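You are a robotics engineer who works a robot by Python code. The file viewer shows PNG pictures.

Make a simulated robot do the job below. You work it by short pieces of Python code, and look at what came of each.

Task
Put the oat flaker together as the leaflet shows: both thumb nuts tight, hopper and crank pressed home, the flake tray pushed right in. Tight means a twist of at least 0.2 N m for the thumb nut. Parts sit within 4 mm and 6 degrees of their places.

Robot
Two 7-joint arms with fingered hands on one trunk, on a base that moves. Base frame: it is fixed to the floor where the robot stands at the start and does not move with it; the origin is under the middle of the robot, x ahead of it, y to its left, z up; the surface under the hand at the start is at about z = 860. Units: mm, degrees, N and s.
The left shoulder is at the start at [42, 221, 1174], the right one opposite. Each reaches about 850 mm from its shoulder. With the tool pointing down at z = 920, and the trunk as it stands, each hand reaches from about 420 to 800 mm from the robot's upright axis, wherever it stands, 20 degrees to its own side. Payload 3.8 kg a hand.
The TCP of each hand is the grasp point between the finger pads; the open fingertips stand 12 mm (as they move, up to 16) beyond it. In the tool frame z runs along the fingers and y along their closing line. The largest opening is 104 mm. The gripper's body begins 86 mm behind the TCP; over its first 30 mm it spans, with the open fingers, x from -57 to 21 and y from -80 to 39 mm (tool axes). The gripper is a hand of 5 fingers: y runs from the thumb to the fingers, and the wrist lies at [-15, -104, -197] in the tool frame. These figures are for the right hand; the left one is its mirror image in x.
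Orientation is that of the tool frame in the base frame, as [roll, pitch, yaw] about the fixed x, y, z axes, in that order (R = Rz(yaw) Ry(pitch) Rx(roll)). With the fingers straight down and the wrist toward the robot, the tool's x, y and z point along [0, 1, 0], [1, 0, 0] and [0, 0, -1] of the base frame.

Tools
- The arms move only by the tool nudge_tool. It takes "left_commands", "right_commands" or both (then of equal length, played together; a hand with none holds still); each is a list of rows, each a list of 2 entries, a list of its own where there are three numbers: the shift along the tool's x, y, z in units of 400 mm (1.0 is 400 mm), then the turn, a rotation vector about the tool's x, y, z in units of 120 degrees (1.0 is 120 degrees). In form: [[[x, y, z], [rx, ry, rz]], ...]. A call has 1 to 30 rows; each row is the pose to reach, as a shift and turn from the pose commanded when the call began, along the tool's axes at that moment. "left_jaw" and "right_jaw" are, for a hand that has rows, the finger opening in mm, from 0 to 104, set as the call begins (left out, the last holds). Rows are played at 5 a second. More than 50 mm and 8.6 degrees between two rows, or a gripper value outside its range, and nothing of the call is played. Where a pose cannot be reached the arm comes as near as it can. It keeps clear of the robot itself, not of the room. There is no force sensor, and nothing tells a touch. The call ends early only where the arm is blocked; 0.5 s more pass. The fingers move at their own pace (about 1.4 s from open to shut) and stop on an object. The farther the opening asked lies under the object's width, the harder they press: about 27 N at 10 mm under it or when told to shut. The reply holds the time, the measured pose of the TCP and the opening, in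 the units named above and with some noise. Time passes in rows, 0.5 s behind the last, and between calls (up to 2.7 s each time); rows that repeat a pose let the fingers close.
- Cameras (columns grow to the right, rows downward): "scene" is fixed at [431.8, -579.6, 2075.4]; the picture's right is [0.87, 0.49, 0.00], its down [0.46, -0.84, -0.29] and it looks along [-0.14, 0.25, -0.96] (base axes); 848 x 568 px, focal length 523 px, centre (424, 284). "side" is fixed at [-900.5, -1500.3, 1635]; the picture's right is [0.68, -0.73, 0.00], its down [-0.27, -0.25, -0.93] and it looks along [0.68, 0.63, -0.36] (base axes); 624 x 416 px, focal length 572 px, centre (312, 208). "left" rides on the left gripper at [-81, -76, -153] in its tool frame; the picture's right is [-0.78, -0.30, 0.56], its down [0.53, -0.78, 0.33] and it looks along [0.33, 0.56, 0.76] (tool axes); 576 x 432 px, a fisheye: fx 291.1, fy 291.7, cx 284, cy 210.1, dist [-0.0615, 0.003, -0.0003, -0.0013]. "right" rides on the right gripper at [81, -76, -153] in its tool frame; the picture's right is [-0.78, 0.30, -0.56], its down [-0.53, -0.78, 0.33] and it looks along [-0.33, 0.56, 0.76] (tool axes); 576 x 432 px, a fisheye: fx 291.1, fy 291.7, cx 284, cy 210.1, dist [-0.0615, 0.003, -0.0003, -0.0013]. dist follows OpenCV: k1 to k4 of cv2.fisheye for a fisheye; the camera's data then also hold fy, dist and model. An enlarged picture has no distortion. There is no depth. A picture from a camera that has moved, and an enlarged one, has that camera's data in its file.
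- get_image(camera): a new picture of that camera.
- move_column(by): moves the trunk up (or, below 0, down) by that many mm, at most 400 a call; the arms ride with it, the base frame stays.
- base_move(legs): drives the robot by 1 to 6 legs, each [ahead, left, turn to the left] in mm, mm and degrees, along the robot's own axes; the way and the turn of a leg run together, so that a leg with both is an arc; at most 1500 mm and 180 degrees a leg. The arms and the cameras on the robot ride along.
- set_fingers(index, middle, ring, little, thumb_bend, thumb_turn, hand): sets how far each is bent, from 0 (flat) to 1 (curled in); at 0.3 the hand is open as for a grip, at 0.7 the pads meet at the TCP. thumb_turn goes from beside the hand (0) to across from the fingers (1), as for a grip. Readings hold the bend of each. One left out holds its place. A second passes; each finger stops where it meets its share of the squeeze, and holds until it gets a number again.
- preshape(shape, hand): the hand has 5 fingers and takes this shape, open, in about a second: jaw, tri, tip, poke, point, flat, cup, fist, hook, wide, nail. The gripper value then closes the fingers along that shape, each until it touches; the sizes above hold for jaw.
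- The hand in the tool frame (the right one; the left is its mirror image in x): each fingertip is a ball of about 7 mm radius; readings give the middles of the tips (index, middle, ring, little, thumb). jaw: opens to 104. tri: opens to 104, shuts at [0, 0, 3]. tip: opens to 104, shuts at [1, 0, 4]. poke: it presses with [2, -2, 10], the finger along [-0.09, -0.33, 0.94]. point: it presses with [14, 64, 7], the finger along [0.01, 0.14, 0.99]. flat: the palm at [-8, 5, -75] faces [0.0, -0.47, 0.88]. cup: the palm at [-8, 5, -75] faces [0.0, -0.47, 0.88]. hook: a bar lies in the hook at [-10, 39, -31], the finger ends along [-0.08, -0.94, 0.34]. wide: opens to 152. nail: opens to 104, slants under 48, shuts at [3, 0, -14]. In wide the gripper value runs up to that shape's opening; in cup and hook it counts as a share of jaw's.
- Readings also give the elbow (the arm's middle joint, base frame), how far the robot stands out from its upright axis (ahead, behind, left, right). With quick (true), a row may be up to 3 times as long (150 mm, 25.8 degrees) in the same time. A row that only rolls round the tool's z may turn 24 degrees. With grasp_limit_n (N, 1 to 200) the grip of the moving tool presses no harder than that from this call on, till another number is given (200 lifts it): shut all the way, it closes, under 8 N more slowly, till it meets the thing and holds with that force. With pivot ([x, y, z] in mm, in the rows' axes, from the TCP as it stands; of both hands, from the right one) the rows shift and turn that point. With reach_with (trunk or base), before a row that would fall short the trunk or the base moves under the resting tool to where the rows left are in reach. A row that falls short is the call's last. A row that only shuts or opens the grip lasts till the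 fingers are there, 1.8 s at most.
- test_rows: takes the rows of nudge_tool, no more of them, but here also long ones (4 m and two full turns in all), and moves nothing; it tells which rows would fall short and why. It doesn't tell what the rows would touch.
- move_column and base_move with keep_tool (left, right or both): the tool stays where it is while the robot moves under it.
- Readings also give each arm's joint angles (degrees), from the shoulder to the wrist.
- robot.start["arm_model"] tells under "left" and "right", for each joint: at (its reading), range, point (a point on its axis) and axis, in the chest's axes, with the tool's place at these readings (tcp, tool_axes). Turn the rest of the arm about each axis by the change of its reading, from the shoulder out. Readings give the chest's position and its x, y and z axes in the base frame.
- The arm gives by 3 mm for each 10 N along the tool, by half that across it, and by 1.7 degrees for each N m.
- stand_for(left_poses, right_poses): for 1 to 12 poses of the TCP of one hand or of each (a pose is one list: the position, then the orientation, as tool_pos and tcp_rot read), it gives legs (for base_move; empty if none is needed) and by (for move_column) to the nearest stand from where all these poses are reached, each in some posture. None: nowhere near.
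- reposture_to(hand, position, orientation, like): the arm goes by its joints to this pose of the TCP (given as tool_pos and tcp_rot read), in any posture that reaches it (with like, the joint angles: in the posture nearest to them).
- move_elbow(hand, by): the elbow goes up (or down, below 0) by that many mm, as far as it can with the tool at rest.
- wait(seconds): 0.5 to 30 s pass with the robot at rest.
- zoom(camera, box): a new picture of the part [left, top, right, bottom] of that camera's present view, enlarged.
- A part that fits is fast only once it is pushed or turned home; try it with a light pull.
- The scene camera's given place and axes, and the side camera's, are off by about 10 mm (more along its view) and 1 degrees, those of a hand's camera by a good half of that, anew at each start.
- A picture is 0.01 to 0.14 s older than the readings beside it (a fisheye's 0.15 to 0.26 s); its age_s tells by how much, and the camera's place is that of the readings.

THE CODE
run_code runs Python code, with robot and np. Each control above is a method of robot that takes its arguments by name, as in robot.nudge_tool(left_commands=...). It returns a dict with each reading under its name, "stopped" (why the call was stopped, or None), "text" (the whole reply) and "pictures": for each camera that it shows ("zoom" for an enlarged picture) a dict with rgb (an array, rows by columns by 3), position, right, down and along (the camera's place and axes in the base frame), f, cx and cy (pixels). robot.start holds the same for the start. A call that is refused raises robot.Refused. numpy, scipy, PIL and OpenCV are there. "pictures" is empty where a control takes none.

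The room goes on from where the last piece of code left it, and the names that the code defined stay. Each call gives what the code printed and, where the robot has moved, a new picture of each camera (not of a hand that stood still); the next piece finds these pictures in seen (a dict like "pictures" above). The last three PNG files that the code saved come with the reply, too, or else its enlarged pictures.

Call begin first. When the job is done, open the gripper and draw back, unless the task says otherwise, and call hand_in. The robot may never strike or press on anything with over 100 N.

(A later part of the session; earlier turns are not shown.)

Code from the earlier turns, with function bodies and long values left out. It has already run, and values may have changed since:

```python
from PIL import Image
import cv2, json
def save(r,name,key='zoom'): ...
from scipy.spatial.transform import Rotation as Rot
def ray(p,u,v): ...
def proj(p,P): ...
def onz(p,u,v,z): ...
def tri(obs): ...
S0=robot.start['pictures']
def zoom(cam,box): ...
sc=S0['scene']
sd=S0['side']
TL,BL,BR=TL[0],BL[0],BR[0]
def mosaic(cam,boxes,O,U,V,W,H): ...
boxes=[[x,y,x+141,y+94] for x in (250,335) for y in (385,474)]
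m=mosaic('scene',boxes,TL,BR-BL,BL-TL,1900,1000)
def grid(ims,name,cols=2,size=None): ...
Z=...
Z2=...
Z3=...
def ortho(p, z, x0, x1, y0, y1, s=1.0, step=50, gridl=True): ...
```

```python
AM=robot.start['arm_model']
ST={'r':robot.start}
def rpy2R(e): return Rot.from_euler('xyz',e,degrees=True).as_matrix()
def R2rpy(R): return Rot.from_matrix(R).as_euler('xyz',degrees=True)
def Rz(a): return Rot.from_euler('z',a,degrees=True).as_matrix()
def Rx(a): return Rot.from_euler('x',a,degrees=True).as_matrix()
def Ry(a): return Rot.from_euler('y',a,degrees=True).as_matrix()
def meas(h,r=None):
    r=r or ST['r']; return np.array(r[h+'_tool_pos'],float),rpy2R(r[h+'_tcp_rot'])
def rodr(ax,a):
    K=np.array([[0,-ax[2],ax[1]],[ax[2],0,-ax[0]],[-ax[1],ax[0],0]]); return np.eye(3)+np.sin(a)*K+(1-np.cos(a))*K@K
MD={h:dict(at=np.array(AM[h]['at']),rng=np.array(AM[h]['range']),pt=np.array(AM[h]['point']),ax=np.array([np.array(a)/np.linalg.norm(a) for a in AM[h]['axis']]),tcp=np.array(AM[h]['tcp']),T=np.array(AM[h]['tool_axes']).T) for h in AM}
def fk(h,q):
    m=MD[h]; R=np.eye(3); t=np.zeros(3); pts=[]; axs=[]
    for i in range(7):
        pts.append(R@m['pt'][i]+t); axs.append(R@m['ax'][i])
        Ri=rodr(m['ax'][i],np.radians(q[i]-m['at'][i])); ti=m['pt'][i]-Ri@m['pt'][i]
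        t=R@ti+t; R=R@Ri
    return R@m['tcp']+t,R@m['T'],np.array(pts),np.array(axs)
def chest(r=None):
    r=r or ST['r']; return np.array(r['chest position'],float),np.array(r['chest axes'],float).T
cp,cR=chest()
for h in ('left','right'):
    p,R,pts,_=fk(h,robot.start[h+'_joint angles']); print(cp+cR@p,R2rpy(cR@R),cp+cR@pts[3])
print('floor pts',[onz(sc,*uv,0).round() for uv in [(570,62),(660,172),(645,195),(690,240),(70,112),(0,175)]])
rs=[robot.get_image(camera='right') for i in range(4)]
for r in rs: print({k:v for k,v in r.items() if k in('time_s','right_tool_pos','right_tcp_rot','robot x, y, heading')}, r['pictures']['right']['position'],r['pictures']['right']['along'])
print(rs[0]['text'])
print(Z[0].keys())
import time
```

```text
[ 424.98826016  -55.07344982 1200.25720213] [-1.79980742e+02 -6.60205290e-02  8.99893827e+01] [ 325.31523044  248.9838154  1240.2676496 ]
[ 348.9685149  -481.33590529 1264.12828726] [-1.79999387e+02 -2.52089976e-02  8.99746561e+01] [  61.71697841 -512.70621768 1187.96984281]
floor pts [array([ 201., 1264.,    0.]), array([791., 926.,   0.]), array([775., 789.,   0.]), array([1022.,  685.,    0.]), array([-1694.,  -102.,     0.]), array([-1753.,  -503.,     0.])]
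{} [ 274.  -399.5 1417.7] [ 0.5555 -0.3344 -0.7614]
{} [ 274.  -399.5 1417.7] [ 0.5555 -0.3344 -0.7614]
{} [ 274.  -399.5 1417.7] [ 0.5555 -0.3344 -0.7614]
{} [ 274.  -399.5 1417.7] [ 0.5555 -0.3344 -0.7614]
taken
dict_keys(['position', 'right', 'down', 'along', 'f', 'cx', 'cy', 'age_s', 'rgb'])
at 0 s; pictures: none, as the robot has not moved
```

```python
np.set_printoptions(precision=2,suppress=True,linewidth=160)
CMD={h:meas(h) for h in('left','right')}
def upd(r,sync=()):
    ST['r']=r
    for h in sync: CMD[h]=meas(h)
    if r['stopped']: print('STOPPED:',r['stopped'])
    return r
def show(hs=('left','right')):
    r=ST['r']
    if isinstance(hs,str): hs=(hs,)
    for h in hs:
        p,R=meas(h); e=Rot.from_matrix(R@CMD[h][1].T).as_rotvec(degrees=True)
        print(h,'pos',p,'rpy',r[h+'_tcp_rot'],'open',r[h+'_opening'],'err',p-CMD[h][0],e,'q',r[h+'_joint angles'])
    print('base',r['robot x, y, heading'],'chest',r['chest position'],'t',r['time_s'])
r=upd(robot.base_move(legs=[[-250,-10,0],[0,0,-21]]),('left','right'))
print(r['text'])
for i in range(4):
    r=upd(robot.wait(seconds=0.5)); show()
```

```text
time_s: 3.1
left_tool_pos: [131.1, -214.5, 1200.5]
left_tcp_rot: [-180.0, 0.0, 69.2]
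left_opening: 103.8
left_shape: jaw
left_bend: [0.3, 0.3, 0.3, 0.3, 0.3, 0.97]
left_fingertips: [[-6.1, 57.4, 3.0], [11.7, 59.5, 3.9], [28.2, 60.0, -0.7], [43.1, 57.6, -19.3], [0.6, -58.7, 1.8]]
left_joint angles: [107.0, 10.4, -61.7, 100.1, 65.9, -115.2, 77.6]
left_elbow: [143.6, 105.2, 1238.3]
right_tool_pos: [-92.9, -585.4, 1265.2]
right_tcp_rot: [179.9, 0.0, 69.1]
right_opening: 103.5
right_shape: jaw
right_bend: [0.3, 0.3, 0.3, 0.3, 0.3, 0.97]
right_fingertips: [[6.0, 58.0, 2.9], [-10.4, 58.7, 3.7], [-27.9, 59.2, -0.1], [-42.2, 57.1, -18.5], [0.2, -58.7, 2.1]]
right_joint angles: [30.9, 87.9, 31.7, 99.1, 91.0, -109.1, 8.5]
right_elbow: [-375.9, -513.0, 1186.4]
trunk travel left (down, up): [-250.0, 206.0]
robot x, y, heading: [-249.9, -8.6, -20.8]
stands out: [504.0, 388.0, 354.0, 568.0]
chest position: [-246.3, -11.0, 1178.7]
chest axes: [[0.9283, -0.354, -0.1137], [0.3562, 0.9344, -0.0005], [0.1064, -0.0401, 0.9935]]
left pos [ 128.5 -214.1 1200.7] rpy [179.9, 0.0, 69.2] open 103.8 err [-2.6  0.4  0.2] [-0.04 -0.09  0.  ] q [107.0, 10.4, -61.7, 100.1, 65.9, -115.2, 77.6]
right pos [ -93.4 -585.7 1265.2] rpy [179.9, 0.0, 69.2] open 103.5 err [-0.5 -0.3  0. ] [ 0.  -0.   0.1] q [30.9, 88.0, 31.7, 99.1, 91.0, -109.2, 8.5]
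base [-250.0, -8.7, -20.7] chest [-246.5, -11.6, 1178.4] t 3.6
left pos [ 128.3 -214.1 1200.8] rpy [179.9, 0.0, 69.2] open 103.8 err [-2.8  0.4  0.3] [-0.04 -0.09  0.  ] q [107.0, 10.4, -61.7, 100.1, 65.9, -115.2, 77.6]
right pos [ -92.5 -585.8 1265.2] rpy [179.9, 0.0, 69.2] open 103.5 err [ 0.4 -0.4  0. ] [ 0.  -0.   0.1] q [30.9, 88.0, 31.7, 99.1, 91.0, -109.2, 8.5]
base [-250.0, -8.7, -20.7] chest [-246.7, -11.7, 1178.4] t 4.1
left pos [ 128.3 -214.1 1200.8] rpy [179.9, 0.0, 69.2] open 103.8 err [-2.8  0.4  0.3] [-0.04 -0.09  0.  ] q [107.0, 10.4, -61.7, 100.1, 65.9, -115.2, 77.6]
right pos [ -92.6 -585.8 1265.2] rpy [179.9, 0.0, 69.2] open 103.5 err [ 0.3 -0.4  0. ] [ 0.  -0.   0.1] q [30.9, 88.0, 31.7, 99.1, 91.0, -109.2, 8.5]
base [-250.0, -8.7, -20.7] chest [-246.8, -11.7, 1178.4] t 4.6
left pos [ 128.3 -214.1 1200.8] rpy [179.9, 0.0, 69.2] open 103.8 err [-2.8  0.4  0.3] [-0.04 -0.09  0.  ] q [107.0, 10.4, -61.7, 100.1, 65.9, -115.2, 77.6]
right pos [ -92.5 -585.8 1265.2] rpy [179.9, 0.0, 69.2] open 103.5 err [ 0.4 -0.4  0. ] [ 0.  -0.   0.1] q [30.9, 88.0, 31.7, 99.1, 91.0, -109.2, 8.5]
base [-250.0, -8.7, -20.7] chest [-246.8, -11.7, 1178.4] t 5.1
at 5 s; pictures: scene, right, left, side
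```

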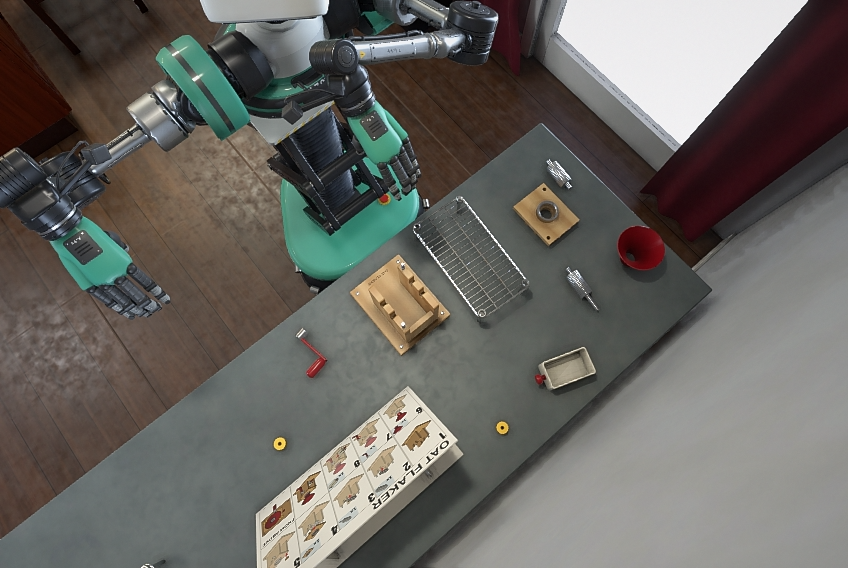

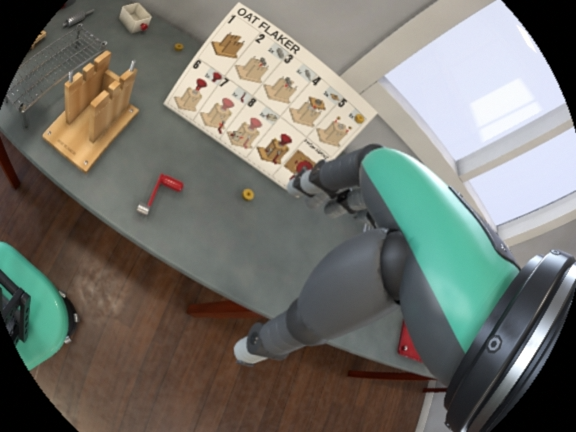

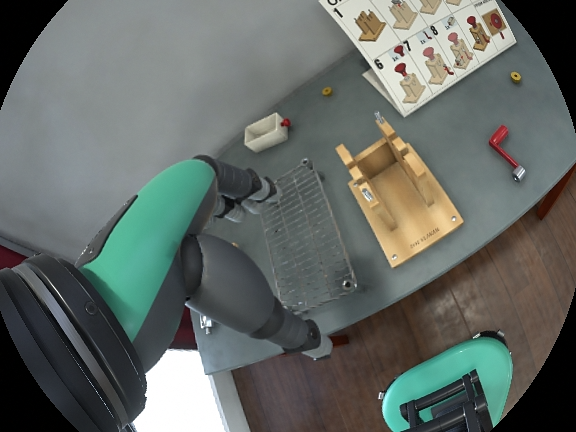

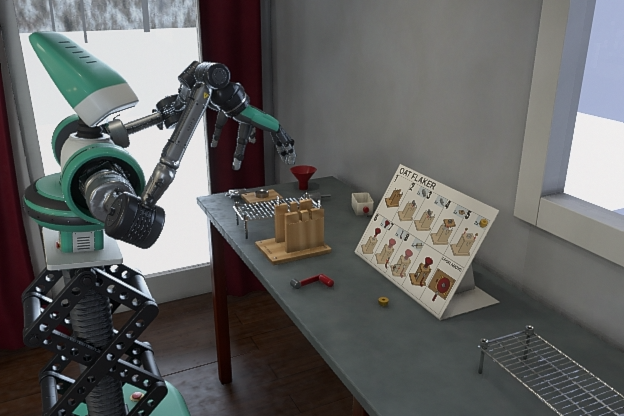

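```python
TH=-21.0; RT=Rz(TH)
R0=np.array([[0,1,0],[1,0,0],[0,0,-1.]])
def A(*a): return np.array(a,float)
def meas(h,r=None):
    r=r or ST['r']; return RT.T@np.array(r[h+'_tool_pos'],float),RT.T@rpy2R(r[h+'_tcp_rot'])
def chest(r=None):
    r=r or ST['r']; return RT.T@np.array(r['chest position'],float),RT.T@np.array(r['chest axes'],float).T
def basepose():
    b=ST['r']['robot x, y, heading']; p=RT.T@A(b[0],b[1],0); return A(p[0],p[1],b[2]-TH)
CMD={h:meas(h) for h in('left','right')}
def down(yaw=0,tilt=0,side=0):
    # tilt>0: fingers lean forward (away from wrist) ; side: roll about forward axis
    return Rz(yaw)@Ry(-tilt)@Rx(side)@R0
def yts(R):
    e=Rot.from_matrix(R@R0.T).as_euler('ZYX',degrees=True); return A(e[0],-e[1],e[2])
def show(hs=('left','right')):
    r=ST['r']
    if isinstance(hs,str): hs=(hs,)
    for h in hs:
        p,R=meas(h); e=Rot.from_matrix(R@CMD[h][1].T).as_rotvec(degrees=True)
        print(h,'pos',p.round(1),'yts',yts(R).round(1),'open',r[h+'_opening'],'err',(p-CMD[h][0]).round(1),e.round(1),'q',np.round(r[h+'_joint angles']).astype(int).tolist())
def showb(): print('base',basepose().round(1),'chest',chest()[0].round(1),'trunk',ST['r']['trunk travel left (down, up)'],'t',ST['r']['time_s'])
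def interp(p0,Ra,wps,step=40,ang=7.5):
    out=[]
    for p1,Rb in wps:
        p1=np.array(p1,float)
        rv=Rot.from_matrix(Rb@Ra.T).as_rotvec()
        n=max(1,int(np.ceil(max(np.linalg.norm(p1-p0)/step,np.degrees(np.linalg.norm(rv))/ang)-1e-6)))
        for i in range(1,n+1): out.append((p0+(p1-p0)*i/n,Rot.from_rotvec(rv*i/n).as_matrix()@Ra))
        p0,Ra=p1,Rb
    return out
def torows(h,poses):
    p0,Ra=CMD[h]
    return [[(Ra.T@(p-p0)/400).tolist(),(Rot.from_matrix(Ra.T@R).as_rotvec(degrees=True)/120).tolist()] for p,R in poses]
def play(h,poses,jaw=None,**kw):
    for i in range(0,len(poses),30):
        ch=poses[i:i+30]; a={h+'_commands':torows(h,ch)}; a.update(kw)
        if jaw is not None: a[h+'_jaw']=float(jaw)
        r=robot.nudge_tool(**a); upd(r); CMD[h]=ch[-1]
        extra=[l for l in r['text'].split('\n') if l.split(':')[0] not in r]
        if extra: print('NOTE',extra)
        if r['stopped'] or any('short' in l for l in extra):
            CMD[h]=meas(h); return False
    return True
def go(h,p=None,R=None,jaw=None,step=40,ang=7.5,hold=0,**kw):
    p=CMD[h][0] if p is None else np.array(p,float); R=CMD[h][1] if R is None else R
    ps=interp(*CMD[h],[(p,R)],step,ang); ps+= [ps[-1]]*hold
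    return play(h,ps,jaw,**kw)
def rel(h,d,**kw): return go(h,CMD[h][0]+np.array(d,float),**kw)
def path(h,wps,jaw=None,step=40,ang=7.5,**kw): return play(h,interp(*CMD[h],wps,step,ang),jaw,**kw)
def test(h,wps):
    ps=[(np.array(p,float),R) for p,R in wps]
    r=robot.test_rows(**{h+'_commands':torows(h,ps)}); return r['text']
def toW(p,R): return (RT@np.array(p,float)).tolist(),R2rpy(RT@R).tolist()
from scipy.optimize import least_squares
def ik(h,p,R,q0=None,ch=None,w=0.02,mid=0.0):
    cp,cR=ch or chest(); pc=cR.T@(np.array(p)-cp); Rc=cR.T@R; m=MD[h]
    q0=np.array(ST['r'][h+'_joint angles'] if q0 is None else q0,float)
    lo,hi=m['rng'][:,0],m['rng'][:,1]; q0=np.clip(q0,lo+.1,hi-.1)
    def f(q):
        a,b,_,_=fk(h,q); x=(q-(lo+hi)/2)/((hi-lo)/2)
        return np.r_[a-pc,3*Rot.from_matrix(b@Rc.T).as_rotvec(degrees=True),w*(q-q0),mid*x**4]
    s=least_squares(f,q0,bounds=(lo,hi),max_nfev=60)
    return s.x,np.linalg.norm(s.fun[:6])
showb(); show()
print(test('right',[((340,-230,1100),down(0))]))
print(test('left',[((300,50,1150),down(0))]))
for yaw in range(-90,136,15):
    q,e=ik('right',(340,-230,1010),down(yaw),q0=[30,60,20,80,90,-80,0],w=0.002,mid=1); 
    cp,cR=chest(); print(yaw,q.round(),round(e,1),(cp+cR@fk('right',q)[2][3]).round())
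```

```text
base [-230.3  -97.7    0.3] chest [-226.2  -99.4 1178.4] trunk [-250.0, 206.0] t 5.1
left pos [ 196.5 -153.9 1200.8] yts [0.2 0.1 0. ] open 103.8 err [0. 0. 0.] [0. 0. 0.] q [107, 10, -62, 100, 66, -115, 78]
right pos [ 123.6 -580.  1265.2] yts [0.2 0.1 0. ] open 103.5 err [0. 0. 0.] [0. 0. 0.] q [31, 88, 32, 99, 91, -109, 8]
every row is in reach
right fingertips at the last pose, as now bent (base frame): [[290.0, -352.0, 1096.0], [285.0, -368.0, 1095.0], [279.0, -384.0, 1099.0], [271.0, -397.0, 1118.0], [179.0, -316.0, 1097.0]]
every row is in reach
left fingertips at the last pose, as now bent (base frame): [[351.0, -88.0, 1147.0], [358.0, -72.0, 1146.0], [365.0, -57.0, 1150.0], [368.0, -42.0, 1169.0], [244.0, -40.0, 1149.0]]
-90 [ 120.   10. -122.   68.   98. -103.  138.] 0.0 [  89. -345. 1275.]
-75 [ 117.   17. -115.   78.   85. -102.  129.] 0.0 [  87. -378. 1265.]
-60 [ 119.   22. -114.   86.   80.  -95.  120.] 0.0 [  79. -404. 1269.]
-45 [ 115.   29. -107.   94.   70.  -92.  108.] 0.0 [  72. -437. 1249.]
-30 [107.  36. -98.  99.  62. -89.  93.] 0.0 [  64. -468. 1218.]
-15 [102.  42. -91. 103.  58. -83.  78.] 0.0 [  52. -491. 1195.]
0 [ 83.  44. -69. 104.  53. -83.  56.] 0.0 [  42. -500. 1132.]
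15 [ 76.  44. -60. 103.  57. -79.  37.] 0.0 [  33. -505. 1109.]
30 [ 74.  45. -55. 100.  65. -75.  18.] 0.0 [  28. -507. 1102.]
45 [ 74.  44. -55.  95.  76. -73.  -2.] 0.0 [  30. -507. 1105.]
60 [ 72.  41. -50.  88.  83. -77. -22.] 0.0 [  38. -492. 1095.]
75 [ 76.  38. -53.  80.  93. -81. -40.] 0.0 [  50. -481. 1106.]
90 [ 84.  36. -63.  70. 105. -85. -57.] 0.0 [  64. -469. 1133.]
105 [ 86.  29. -62.  59. 106. -95. -73.] 0.0 [  80. -439. 1137.]
120 [ 96.  24. -82.  47. 121. -99. -92.] 0.0 [  93. -412. 1177.]
135 [  99.   15.  -89.   32.  125. -109. -110.] 0.0 [ 104. -365. 1189.]
at 5 s; pictures: scene, side
```

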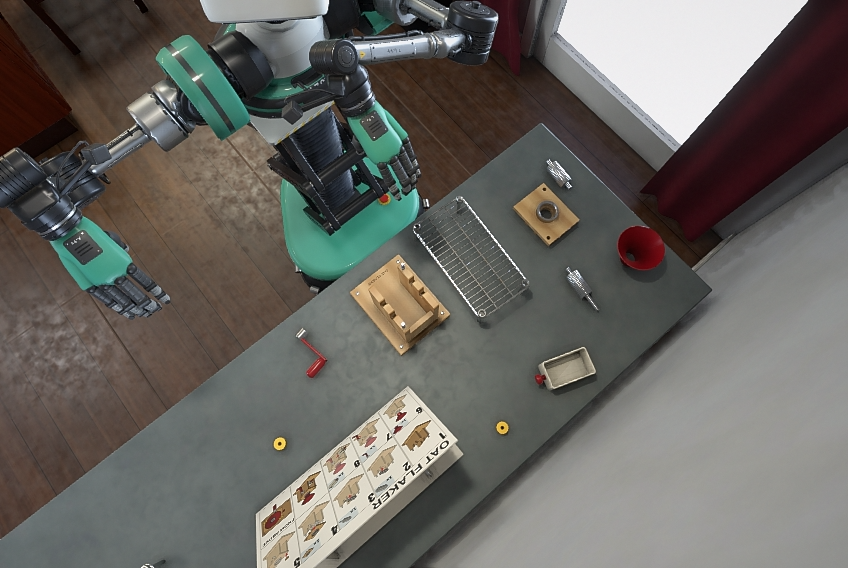

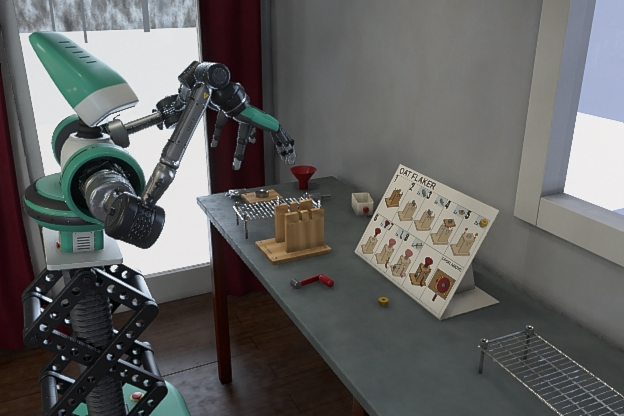

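```python
CAL={c:np.zeros(6) for c in('left','right','scene','side')}   # dp (tool/table axes), drot deg
def wrap(p,cam,r=None):
    q=dict(p); q['cam']=cam
    q['p0']=RT.T@np.array(p['position'],float); M=RT.T@np.array([p['right'],p['down'],p['along']],float).T
    U,_,Vt=np.linalg.svd(M); q['M0']=U@Vt
    if cam in('left','right'): q['tp'],q['tR']=meas(cam,r)
    else: q['tp'],q['tR']=np.zeros(3),np.eye(3)
    return fix(q)
def fix(q,cal=None):
    c=(cal or CAL)[q['cam']]; Rt=q['tR']
    M=Rt@Rot.from_rotvec(c[3:],degrees=True).as_matrix()@Rt.T@q['M0']
    q['position']=q['p0']+Rt@c[:3]; q['right'],q['down'],q['along']=M.T
    return q
def pic(cam): return wrap(robot.get_image(camera=cam)['pictures'][cam],cam)
def zoom(cam,box): return wrap(robot.zoom(camera=cam,box=[int(b) for b in box])['pictures']['zoom'],cam)
def look(cam,P,half=40,full=None):
    full=full or pic(cam); uv=proj(full,P); d=np.linalg.norm(np.array(P)-full['position'])
    H,W=full['rgb'].shape[:2]
    if not(0<uv[0]<W and 0<uv[1]<H): return None
    s=max(half/d*full['f'],16)
    sx=s*(W/H if cam in('scene','side') else 1)
    sx=min(sx,uv[0],W-uv[0]); s=min(s,uv[1],H-uv[1])
    if cam in('left','right'): s=sx=min(s,sx)
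    if min(s,sx)<8: return None
    return zoom(cam,[round(uv[0]-sx),round(uv[1]-s),round(uv[0]+sx),round(uv[1]+s)])
def settle(t=0.5): return upd(robot.wait(seconds=t))
go('left',(230,130,1180),down(0))
go('right',(300,-330,1180),down(0)); settle(); show(); showb()
f=pic('right'); z=look('right',(340,-230,930),130,f)
zs=zoom('scene',[335,250,476,360])
grid([z,zs],'a.png')
grid([ortho(z,874,220,460,-330,-130,3,20),ortho(zs,874,220,460,-330,-130,3,20)],'b.png')
print({k:v for k,v in z.items() if k!='rgb'})
```

```text
left pos [ 232.9  129.6 1179.9] yts [0.2 0.1 0. ] open 103.8 err [ 2.9 -0.4 -0.1] [ 0.  -0.1  0.2] q [112, 65, -70, 117, 82, -94, 50]
right pos [ 299.6 -329.3 1181.1] yts [0.2 0.1 0. ] open 103.5 err [-0.4  0.7  1.1] [ 0.  -0.1  0.2] q [-14, 135, 36, 103, 109, -58, 42]
base [-230.3  -97.7    0.3] chest [-226.5  -99.4 1177.9] trunk [-250.0, 206.0] t 10.4
{'position': array([ 221.97, -249.53, 1331.2 ]), 'right': array([ 0.3 , -0.77,  0.56]), 'down': array([-0.78, -0.54, -0.33]), 'along': array([ 0.56, -0.33, -0.76]), 'f': 538.6, 'cx': 679.2, 'cy': 216.8, 'age_s': 0.241, 'cam': 'right', 'p0': array([ 221.97, -249.53, 1331.2 ]), 'M0': array([[ 0.3 , -0.78,  0.56],
       [-0.77, -0.54, -0.33],
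       [ 0.56, -0.33, -0.76]]), 'tp': array([ 299.61, -329.3 , 1181.1 ]), 'tR': array([[-0.,  1.,  0.],
       [ 1.,  0.,  0.],
       [ 0.,  0., -1.]])}
at 10 s; pictures: scene, right, left, side, a.png, b.png
```

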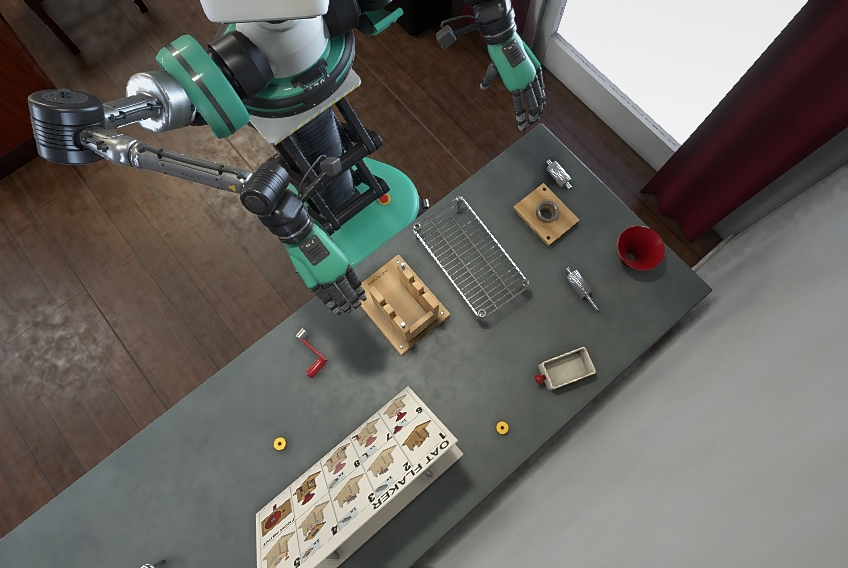

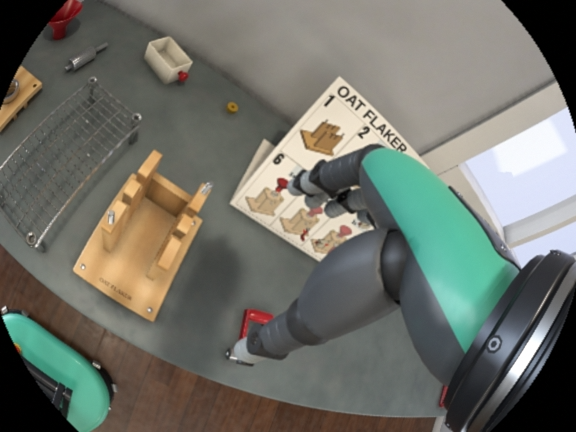

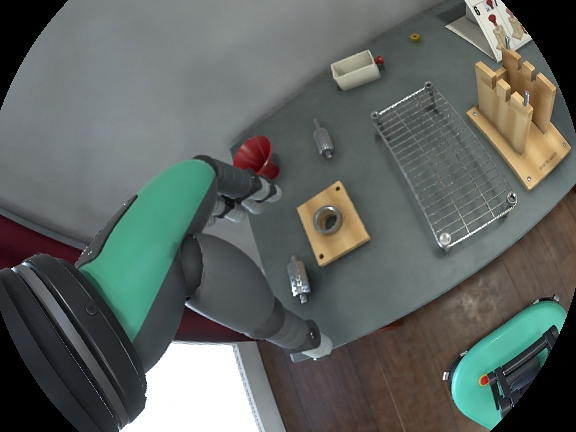

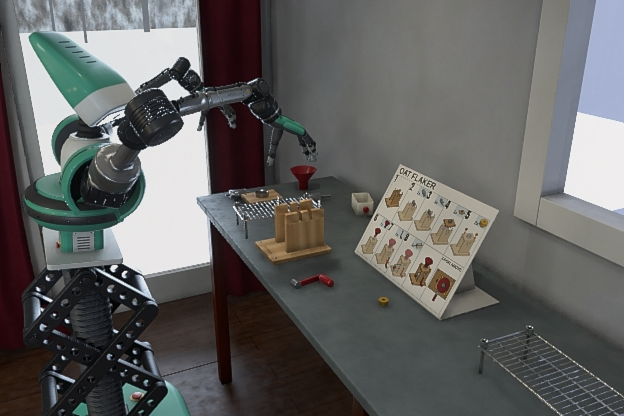

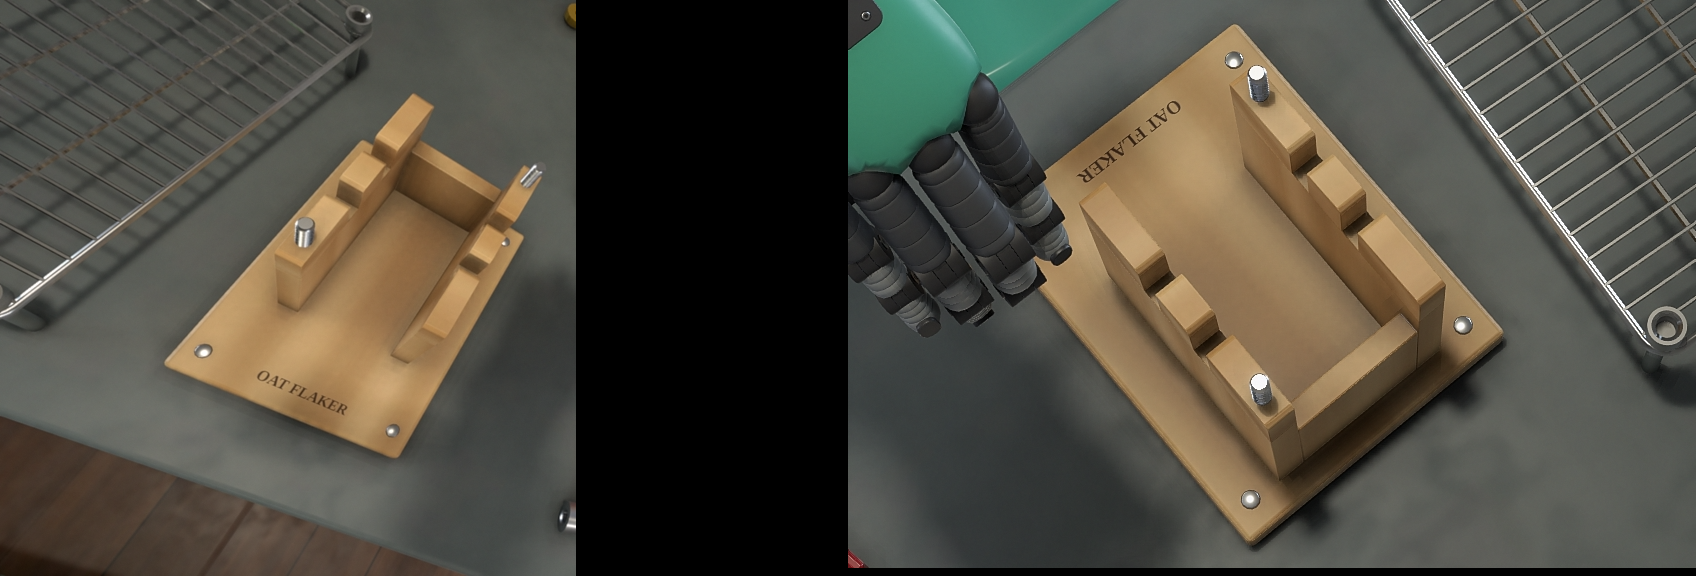

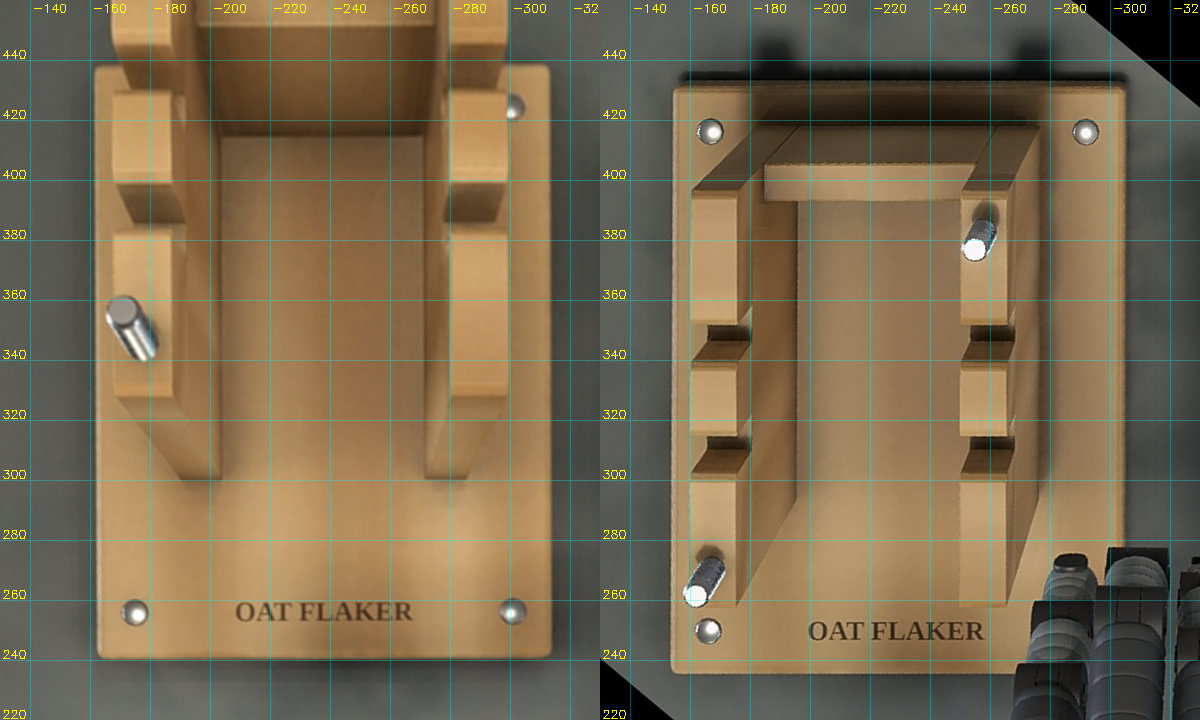

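```python
def sync(h): CMD[h]=meas(h)
def fine(h,p=None,R=None,n=2,tol=0.4):
    p=CMD[h][0].copy() if p is None else np.array(p,float); R=CMD[h][1].copy() if R is None else R
    for i in range(n):
        a,b=meas(h)
        if np.linalg.norm(a-p)<tol and np.degrees(np.linalg.norm(Rot.from_matrix(b@R.T).as_rotvec()))<0.25: break
        sync(h); go(h,p,R,hold=1)
    CMD[h]=(p,R)
lTL,lBL,lBR=[RT.T@x for x in (TL,BL,BR)]
lU=(lBR-lBL)/np.linalg.norm(lBR-lBL); lV=(lBL-lTL); lV-=lU*(lV@lU); lV/=np.linalg.norm(lV)
print(lTL,lBL,lBR,lU,lV)
LM={'FL':A(255,-175,876),'FR':A(255,-301,876),'RL':A(423,-175,876),'RR':A(423,-301,876),'SL':A(312,-197,1005),'SR':A(412,-278,1005),'N1':A(705,-235,872),'N2':A(406,-640,872),'TX':A(255,-238,874)}
LL={'L%d%d'%(i,j):lTL+lU*a+lV*b for i,a in enumerate((50,130,210,370)) for j,b in enumerate((45,175,245))}
VIEWS=[]
def survey(cam):
    settle(); f=pic(cam); v={'full':f,'cam':cam,'z':{}}
    for k,P in {**LM,**LL}.items():
        z=look(cam,P,55 if (k in LL or k=='TX') else 30,f)
        if z is not None: v['z'][k]=z
    v['frame']=look(cam,(360,-238,950),95,f)
    VIEWS.append(v); return v
t0=time.time()
survey('right'); print(time.time()-t0)
for p,R in [((300,-340,1100),down(45)),((340,-250,1100),down(90)),((260,-200,1120),down(-45)),((270,-350,1080),down(0,35)),((270,-500,1060),down(30,35))]:
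    print(test('right',[(p,R)]).split('\n')[0])
    go('right',p,R); survey('right'); show('right')
grid([v['full'] for v in VIEWS],'a.png',3)
```

```text
[ 658.93 -348.61 1131.15] [ 508.82 -346.58  865.75] [ 505.23 -765.8   863.07] [-0.01 -1.   -0.01] [-0.49  0.01 -0.87]
37.23087787628174
every row is in reach
right pos [ 299.  -341.2 1099. ] yts [44.8 -0.1  0.1] open 103.5 err [-1.  -1.2 -1. ] [ 0.   0.1 -0.2] q [-33, 120, 46, 98, 125, -54, -20]
every row is in reach
right pos [ 340.2 -250.8 1098.6] yts [90.  -0.  -0.1] open 103.5 err [ 0.2 -0.8 -1.4] [-0.  -0.1 -0. ] q [-57, 144, 65, 66, 147, -76, -69]
right hand would fall short: row 1 (row 1: joint 1, 2 at its end (1 is at the shoulder); short by 5.0 mm and 6.0 degrees; another posture of the arm reaches the last pose; with reach_with the robot looks for a place from which the rows are in reach)
right pos [ 263.5 -204.  1119.9] yts [-38.6  -0.2   0.1] open 103.5 err [ 3.5 -4.  -0.1] [0.2 0.1 6.4] q [-61, 147, 89, 106, 76, -108, 105]
every row is in reach
right pos [ 289.4 -350.7 1078.9] yts [ 6.3 35.   0.1] open 103.5 err [19.4 -0.7 -1.1] [0.1 0.  6.4] q [-48, 92, 56, 136, 29, -45, 70]
every row is in reach
right pos [ 307.  -500.7 1058.9] yts [36.3 35.   0.1] open 103.5 err [37.  -0.7 -1.1] [0.1 0.1 6.4] q [-30, 84, 39, 95, 144, -40, -63]
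at 25 s; pictures: scene, right, side, a.png
```

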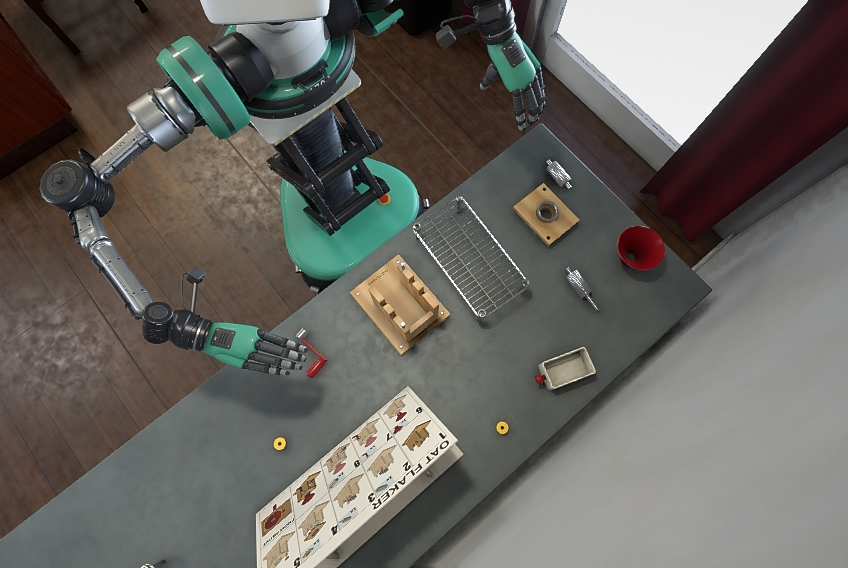

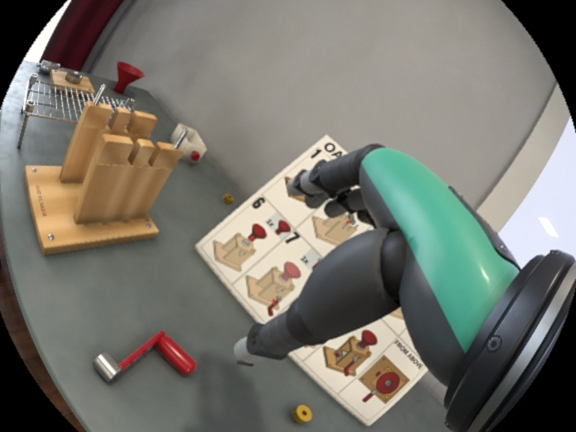

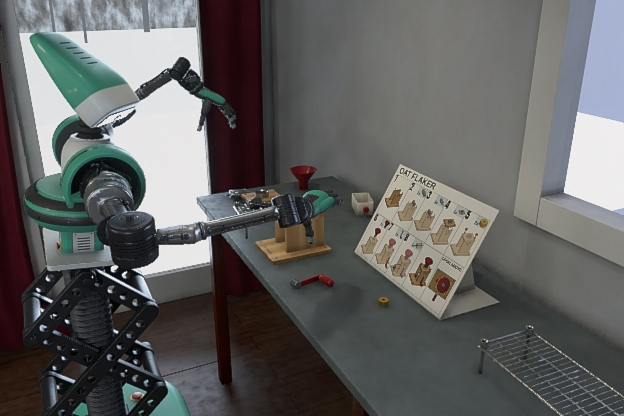

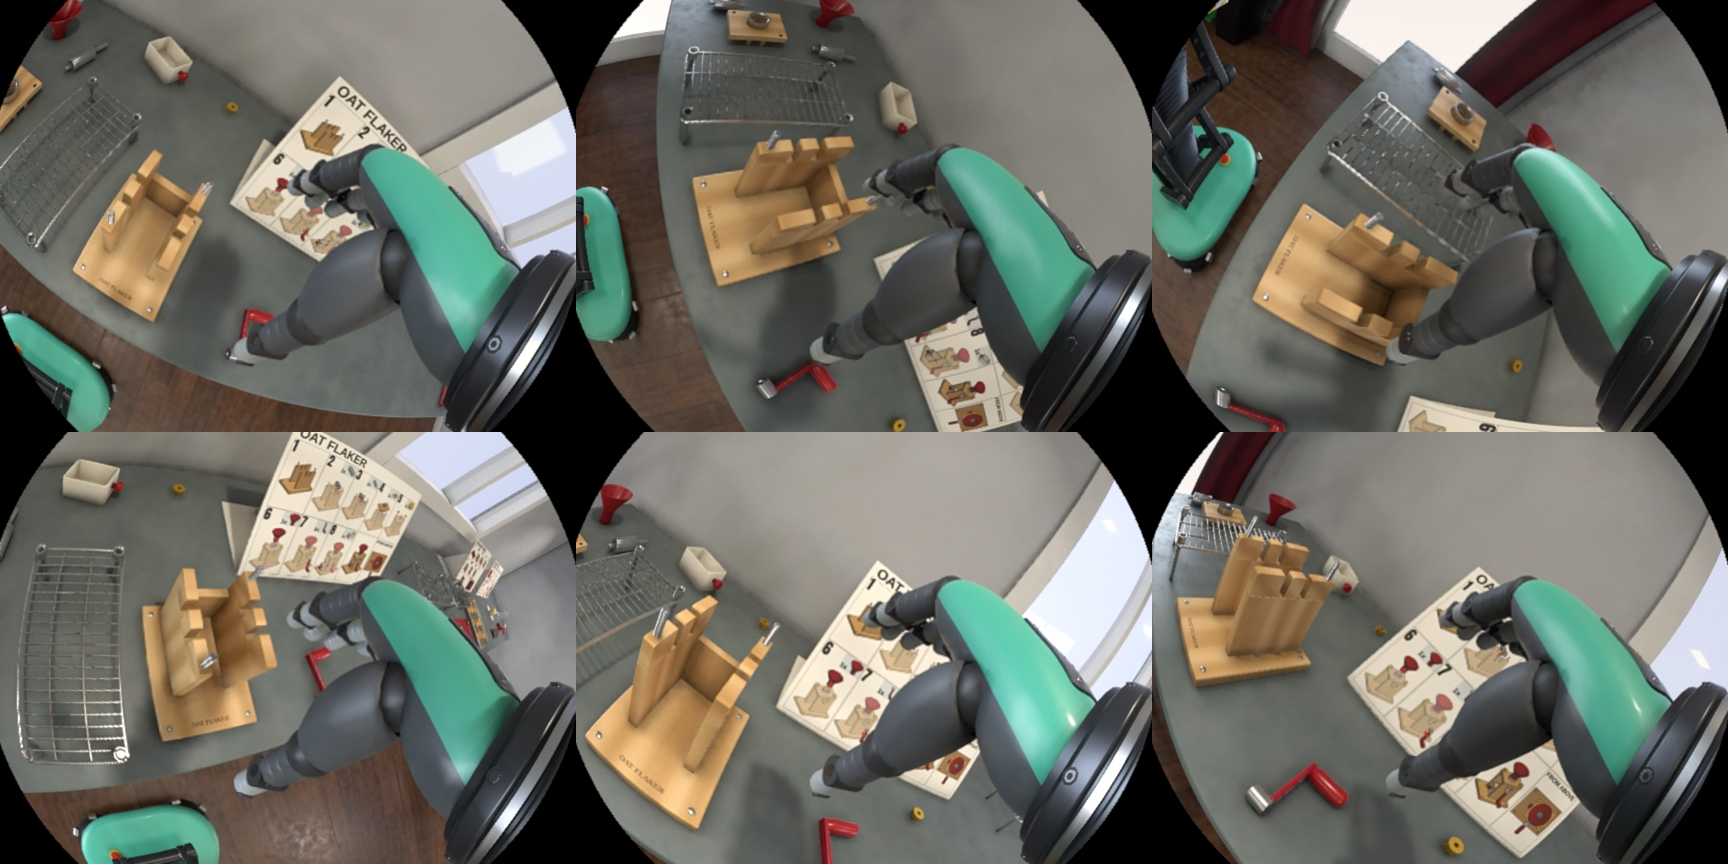

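```python
STD=set(robot.start.keys())|{'pictures'}
def play(h,poses,jaw=None,**kw):
    for i in range(0,len(poses),30):
        ch=poses[i:i+30]; a={h+'_commands':torows(h,ch)}; a.update(kw)
        if jaw is not None: a[h+'_jaw']=float(jaw)
        r=robot.nudge_tool(**a); upd(r); CMD[h]=ch[-1]
        extra=[l for l in r['text'].split('\n') if l.split(':')[0] not in STD]
        if extra: print('NOTE',extra)
        if r['stopped'] or any('short' in l for l in extra):
            CMD[h]=meas(h); return False
    return True
def bestq(h,p,R,ch=None,n=8,seed=0,q0=None):
    rng=np.random.default_rng(seed); m=MD[h]; lo,hi=m['rng'].T; res=[]
    starts=[np.array([80,45,-65,100,60,-80,40.])] if q0 is None else [np.array(q0,float)]
    for s in starts:
        q,e=ik(h,p,R,s,ch,w=0.002,mid=1); res.append((e,q))
    return res[0][1],res[0][0]
def repo(h,p,R,like=None):
    if like is None:
        like,e=bestq(h,p,R)
    P,E=toW(p,R)
    r=upd(robot.reposture_to(hand=h,position=P,orientation=E,like=[float(x) for x in like])); CMD[h]=(np.array(p,float),R)
    extra=[l for l in r['text'].split('\n') if l.split(':')[0] not in STD]
    if extra: print('NOTE',extra)
    show(h)
sync('right'); go('right',(250,-560,1180),down(10,15)); 
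repo('right',(230,-560,1200),down(10,10))
sync('left')
for p,R in [((300,-130,1130),down(0)),((300,-130,1100),down(-45)),((340,-220,1100),down(-90)),((260,-270,1130),down(25)),((270,-140,1080),down(0,35)),((270,-20,1080),down(-40,35))]:
    print(test('left',[(p,R)]).split('\n')[0])
    go('left',p,R); survey('left'); show('left')
grid([v['full'] for v in VIEWS[6:]],'a.png',3)
```

```text
NOTE ["right joints allow a turn about the tool's z of: [190.0, -110.0]"]
right pos [ 230.4 -560.3 1200.4] yts [10.2 10.  -0.1] open 103.6 err [ 0.4 -0.3  0.4] [-0.1 -0.   0.2] q [-38, 87, 77, 101, 95, -77, -1]
every row is in reach
NOTE ["left joints allow a turn about the tool's z of: [130.0, -90.0]"]
left pos [ 298.4 -130.8 1131.4] yts [-0.2 -0.1  0.1] open 103.8 err [-1.6 -0.8  1.4] [ 0.1  0.1 -0.2] q [104, 18, -77, 92, 63, -94, 70]
every row is in reach
NOTE ["left joints allow a turn about the tool's z of: [90.0, -140.0]"]
left pos [ 299.  -129.6 1099.8] yts [-45.1  -0.2   0.1] open 103.8 err [-1.   0.4 -0.2] [ 0.2  0.1 -0.1] q [96, 26, -72, 93, 78, -74, 21]
every row is in reach
NOTE ["left joints allow a turn about the tool's z of: [0.0, -130.0]"]
left pos [ 337.7 -221.4 1100. ] yts [-90.3   0.1   0. ] open 103.8 err [-2.3 -1.4  0. ] [-0.1  0.  -0.3] q [98, -5, -66, 39, 100, -81, -47]
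every row is in reach
NOTE ["left joints allow a turn about the tool's z of: [140.0, -10.0]"]
left pos [ 257.6 -270.2 1131.7] yts [24.8 -0.   0.1] open 103.8 err [-2.4 -0.2  1.7] [ 0.1  0.  -0.2] q [119, -16, -91, 61, 76, -101, 97]
every row is in reach
NOTE ["left joints allow a turn about the tool's z of: [80.0, -70.0]"]
left pos [ 268.4 -140.  1081.1] yts [-0.3 34.6  0.1] open 103.8 err [-1.6 -0.   1.1] [ 0.1  0.4 -0.2] q [120, 18, -110, 121, 34, -89, 112]
every row is in reach
NOTE ["left joints allow a turn about the tool's z of: [360.0, -130.0]"]
left pos [ 268.5  -19.1 1079.6] yts [-40.1  34.6  -0.1] open 103.8 err [-1.5  0.9 -0.4] [ 0.2  0.4 -0.2] q [132, 65, -130, 130, 24, -18, 79]
at 47 s; pictures: scene, right, left, side, a.png
```

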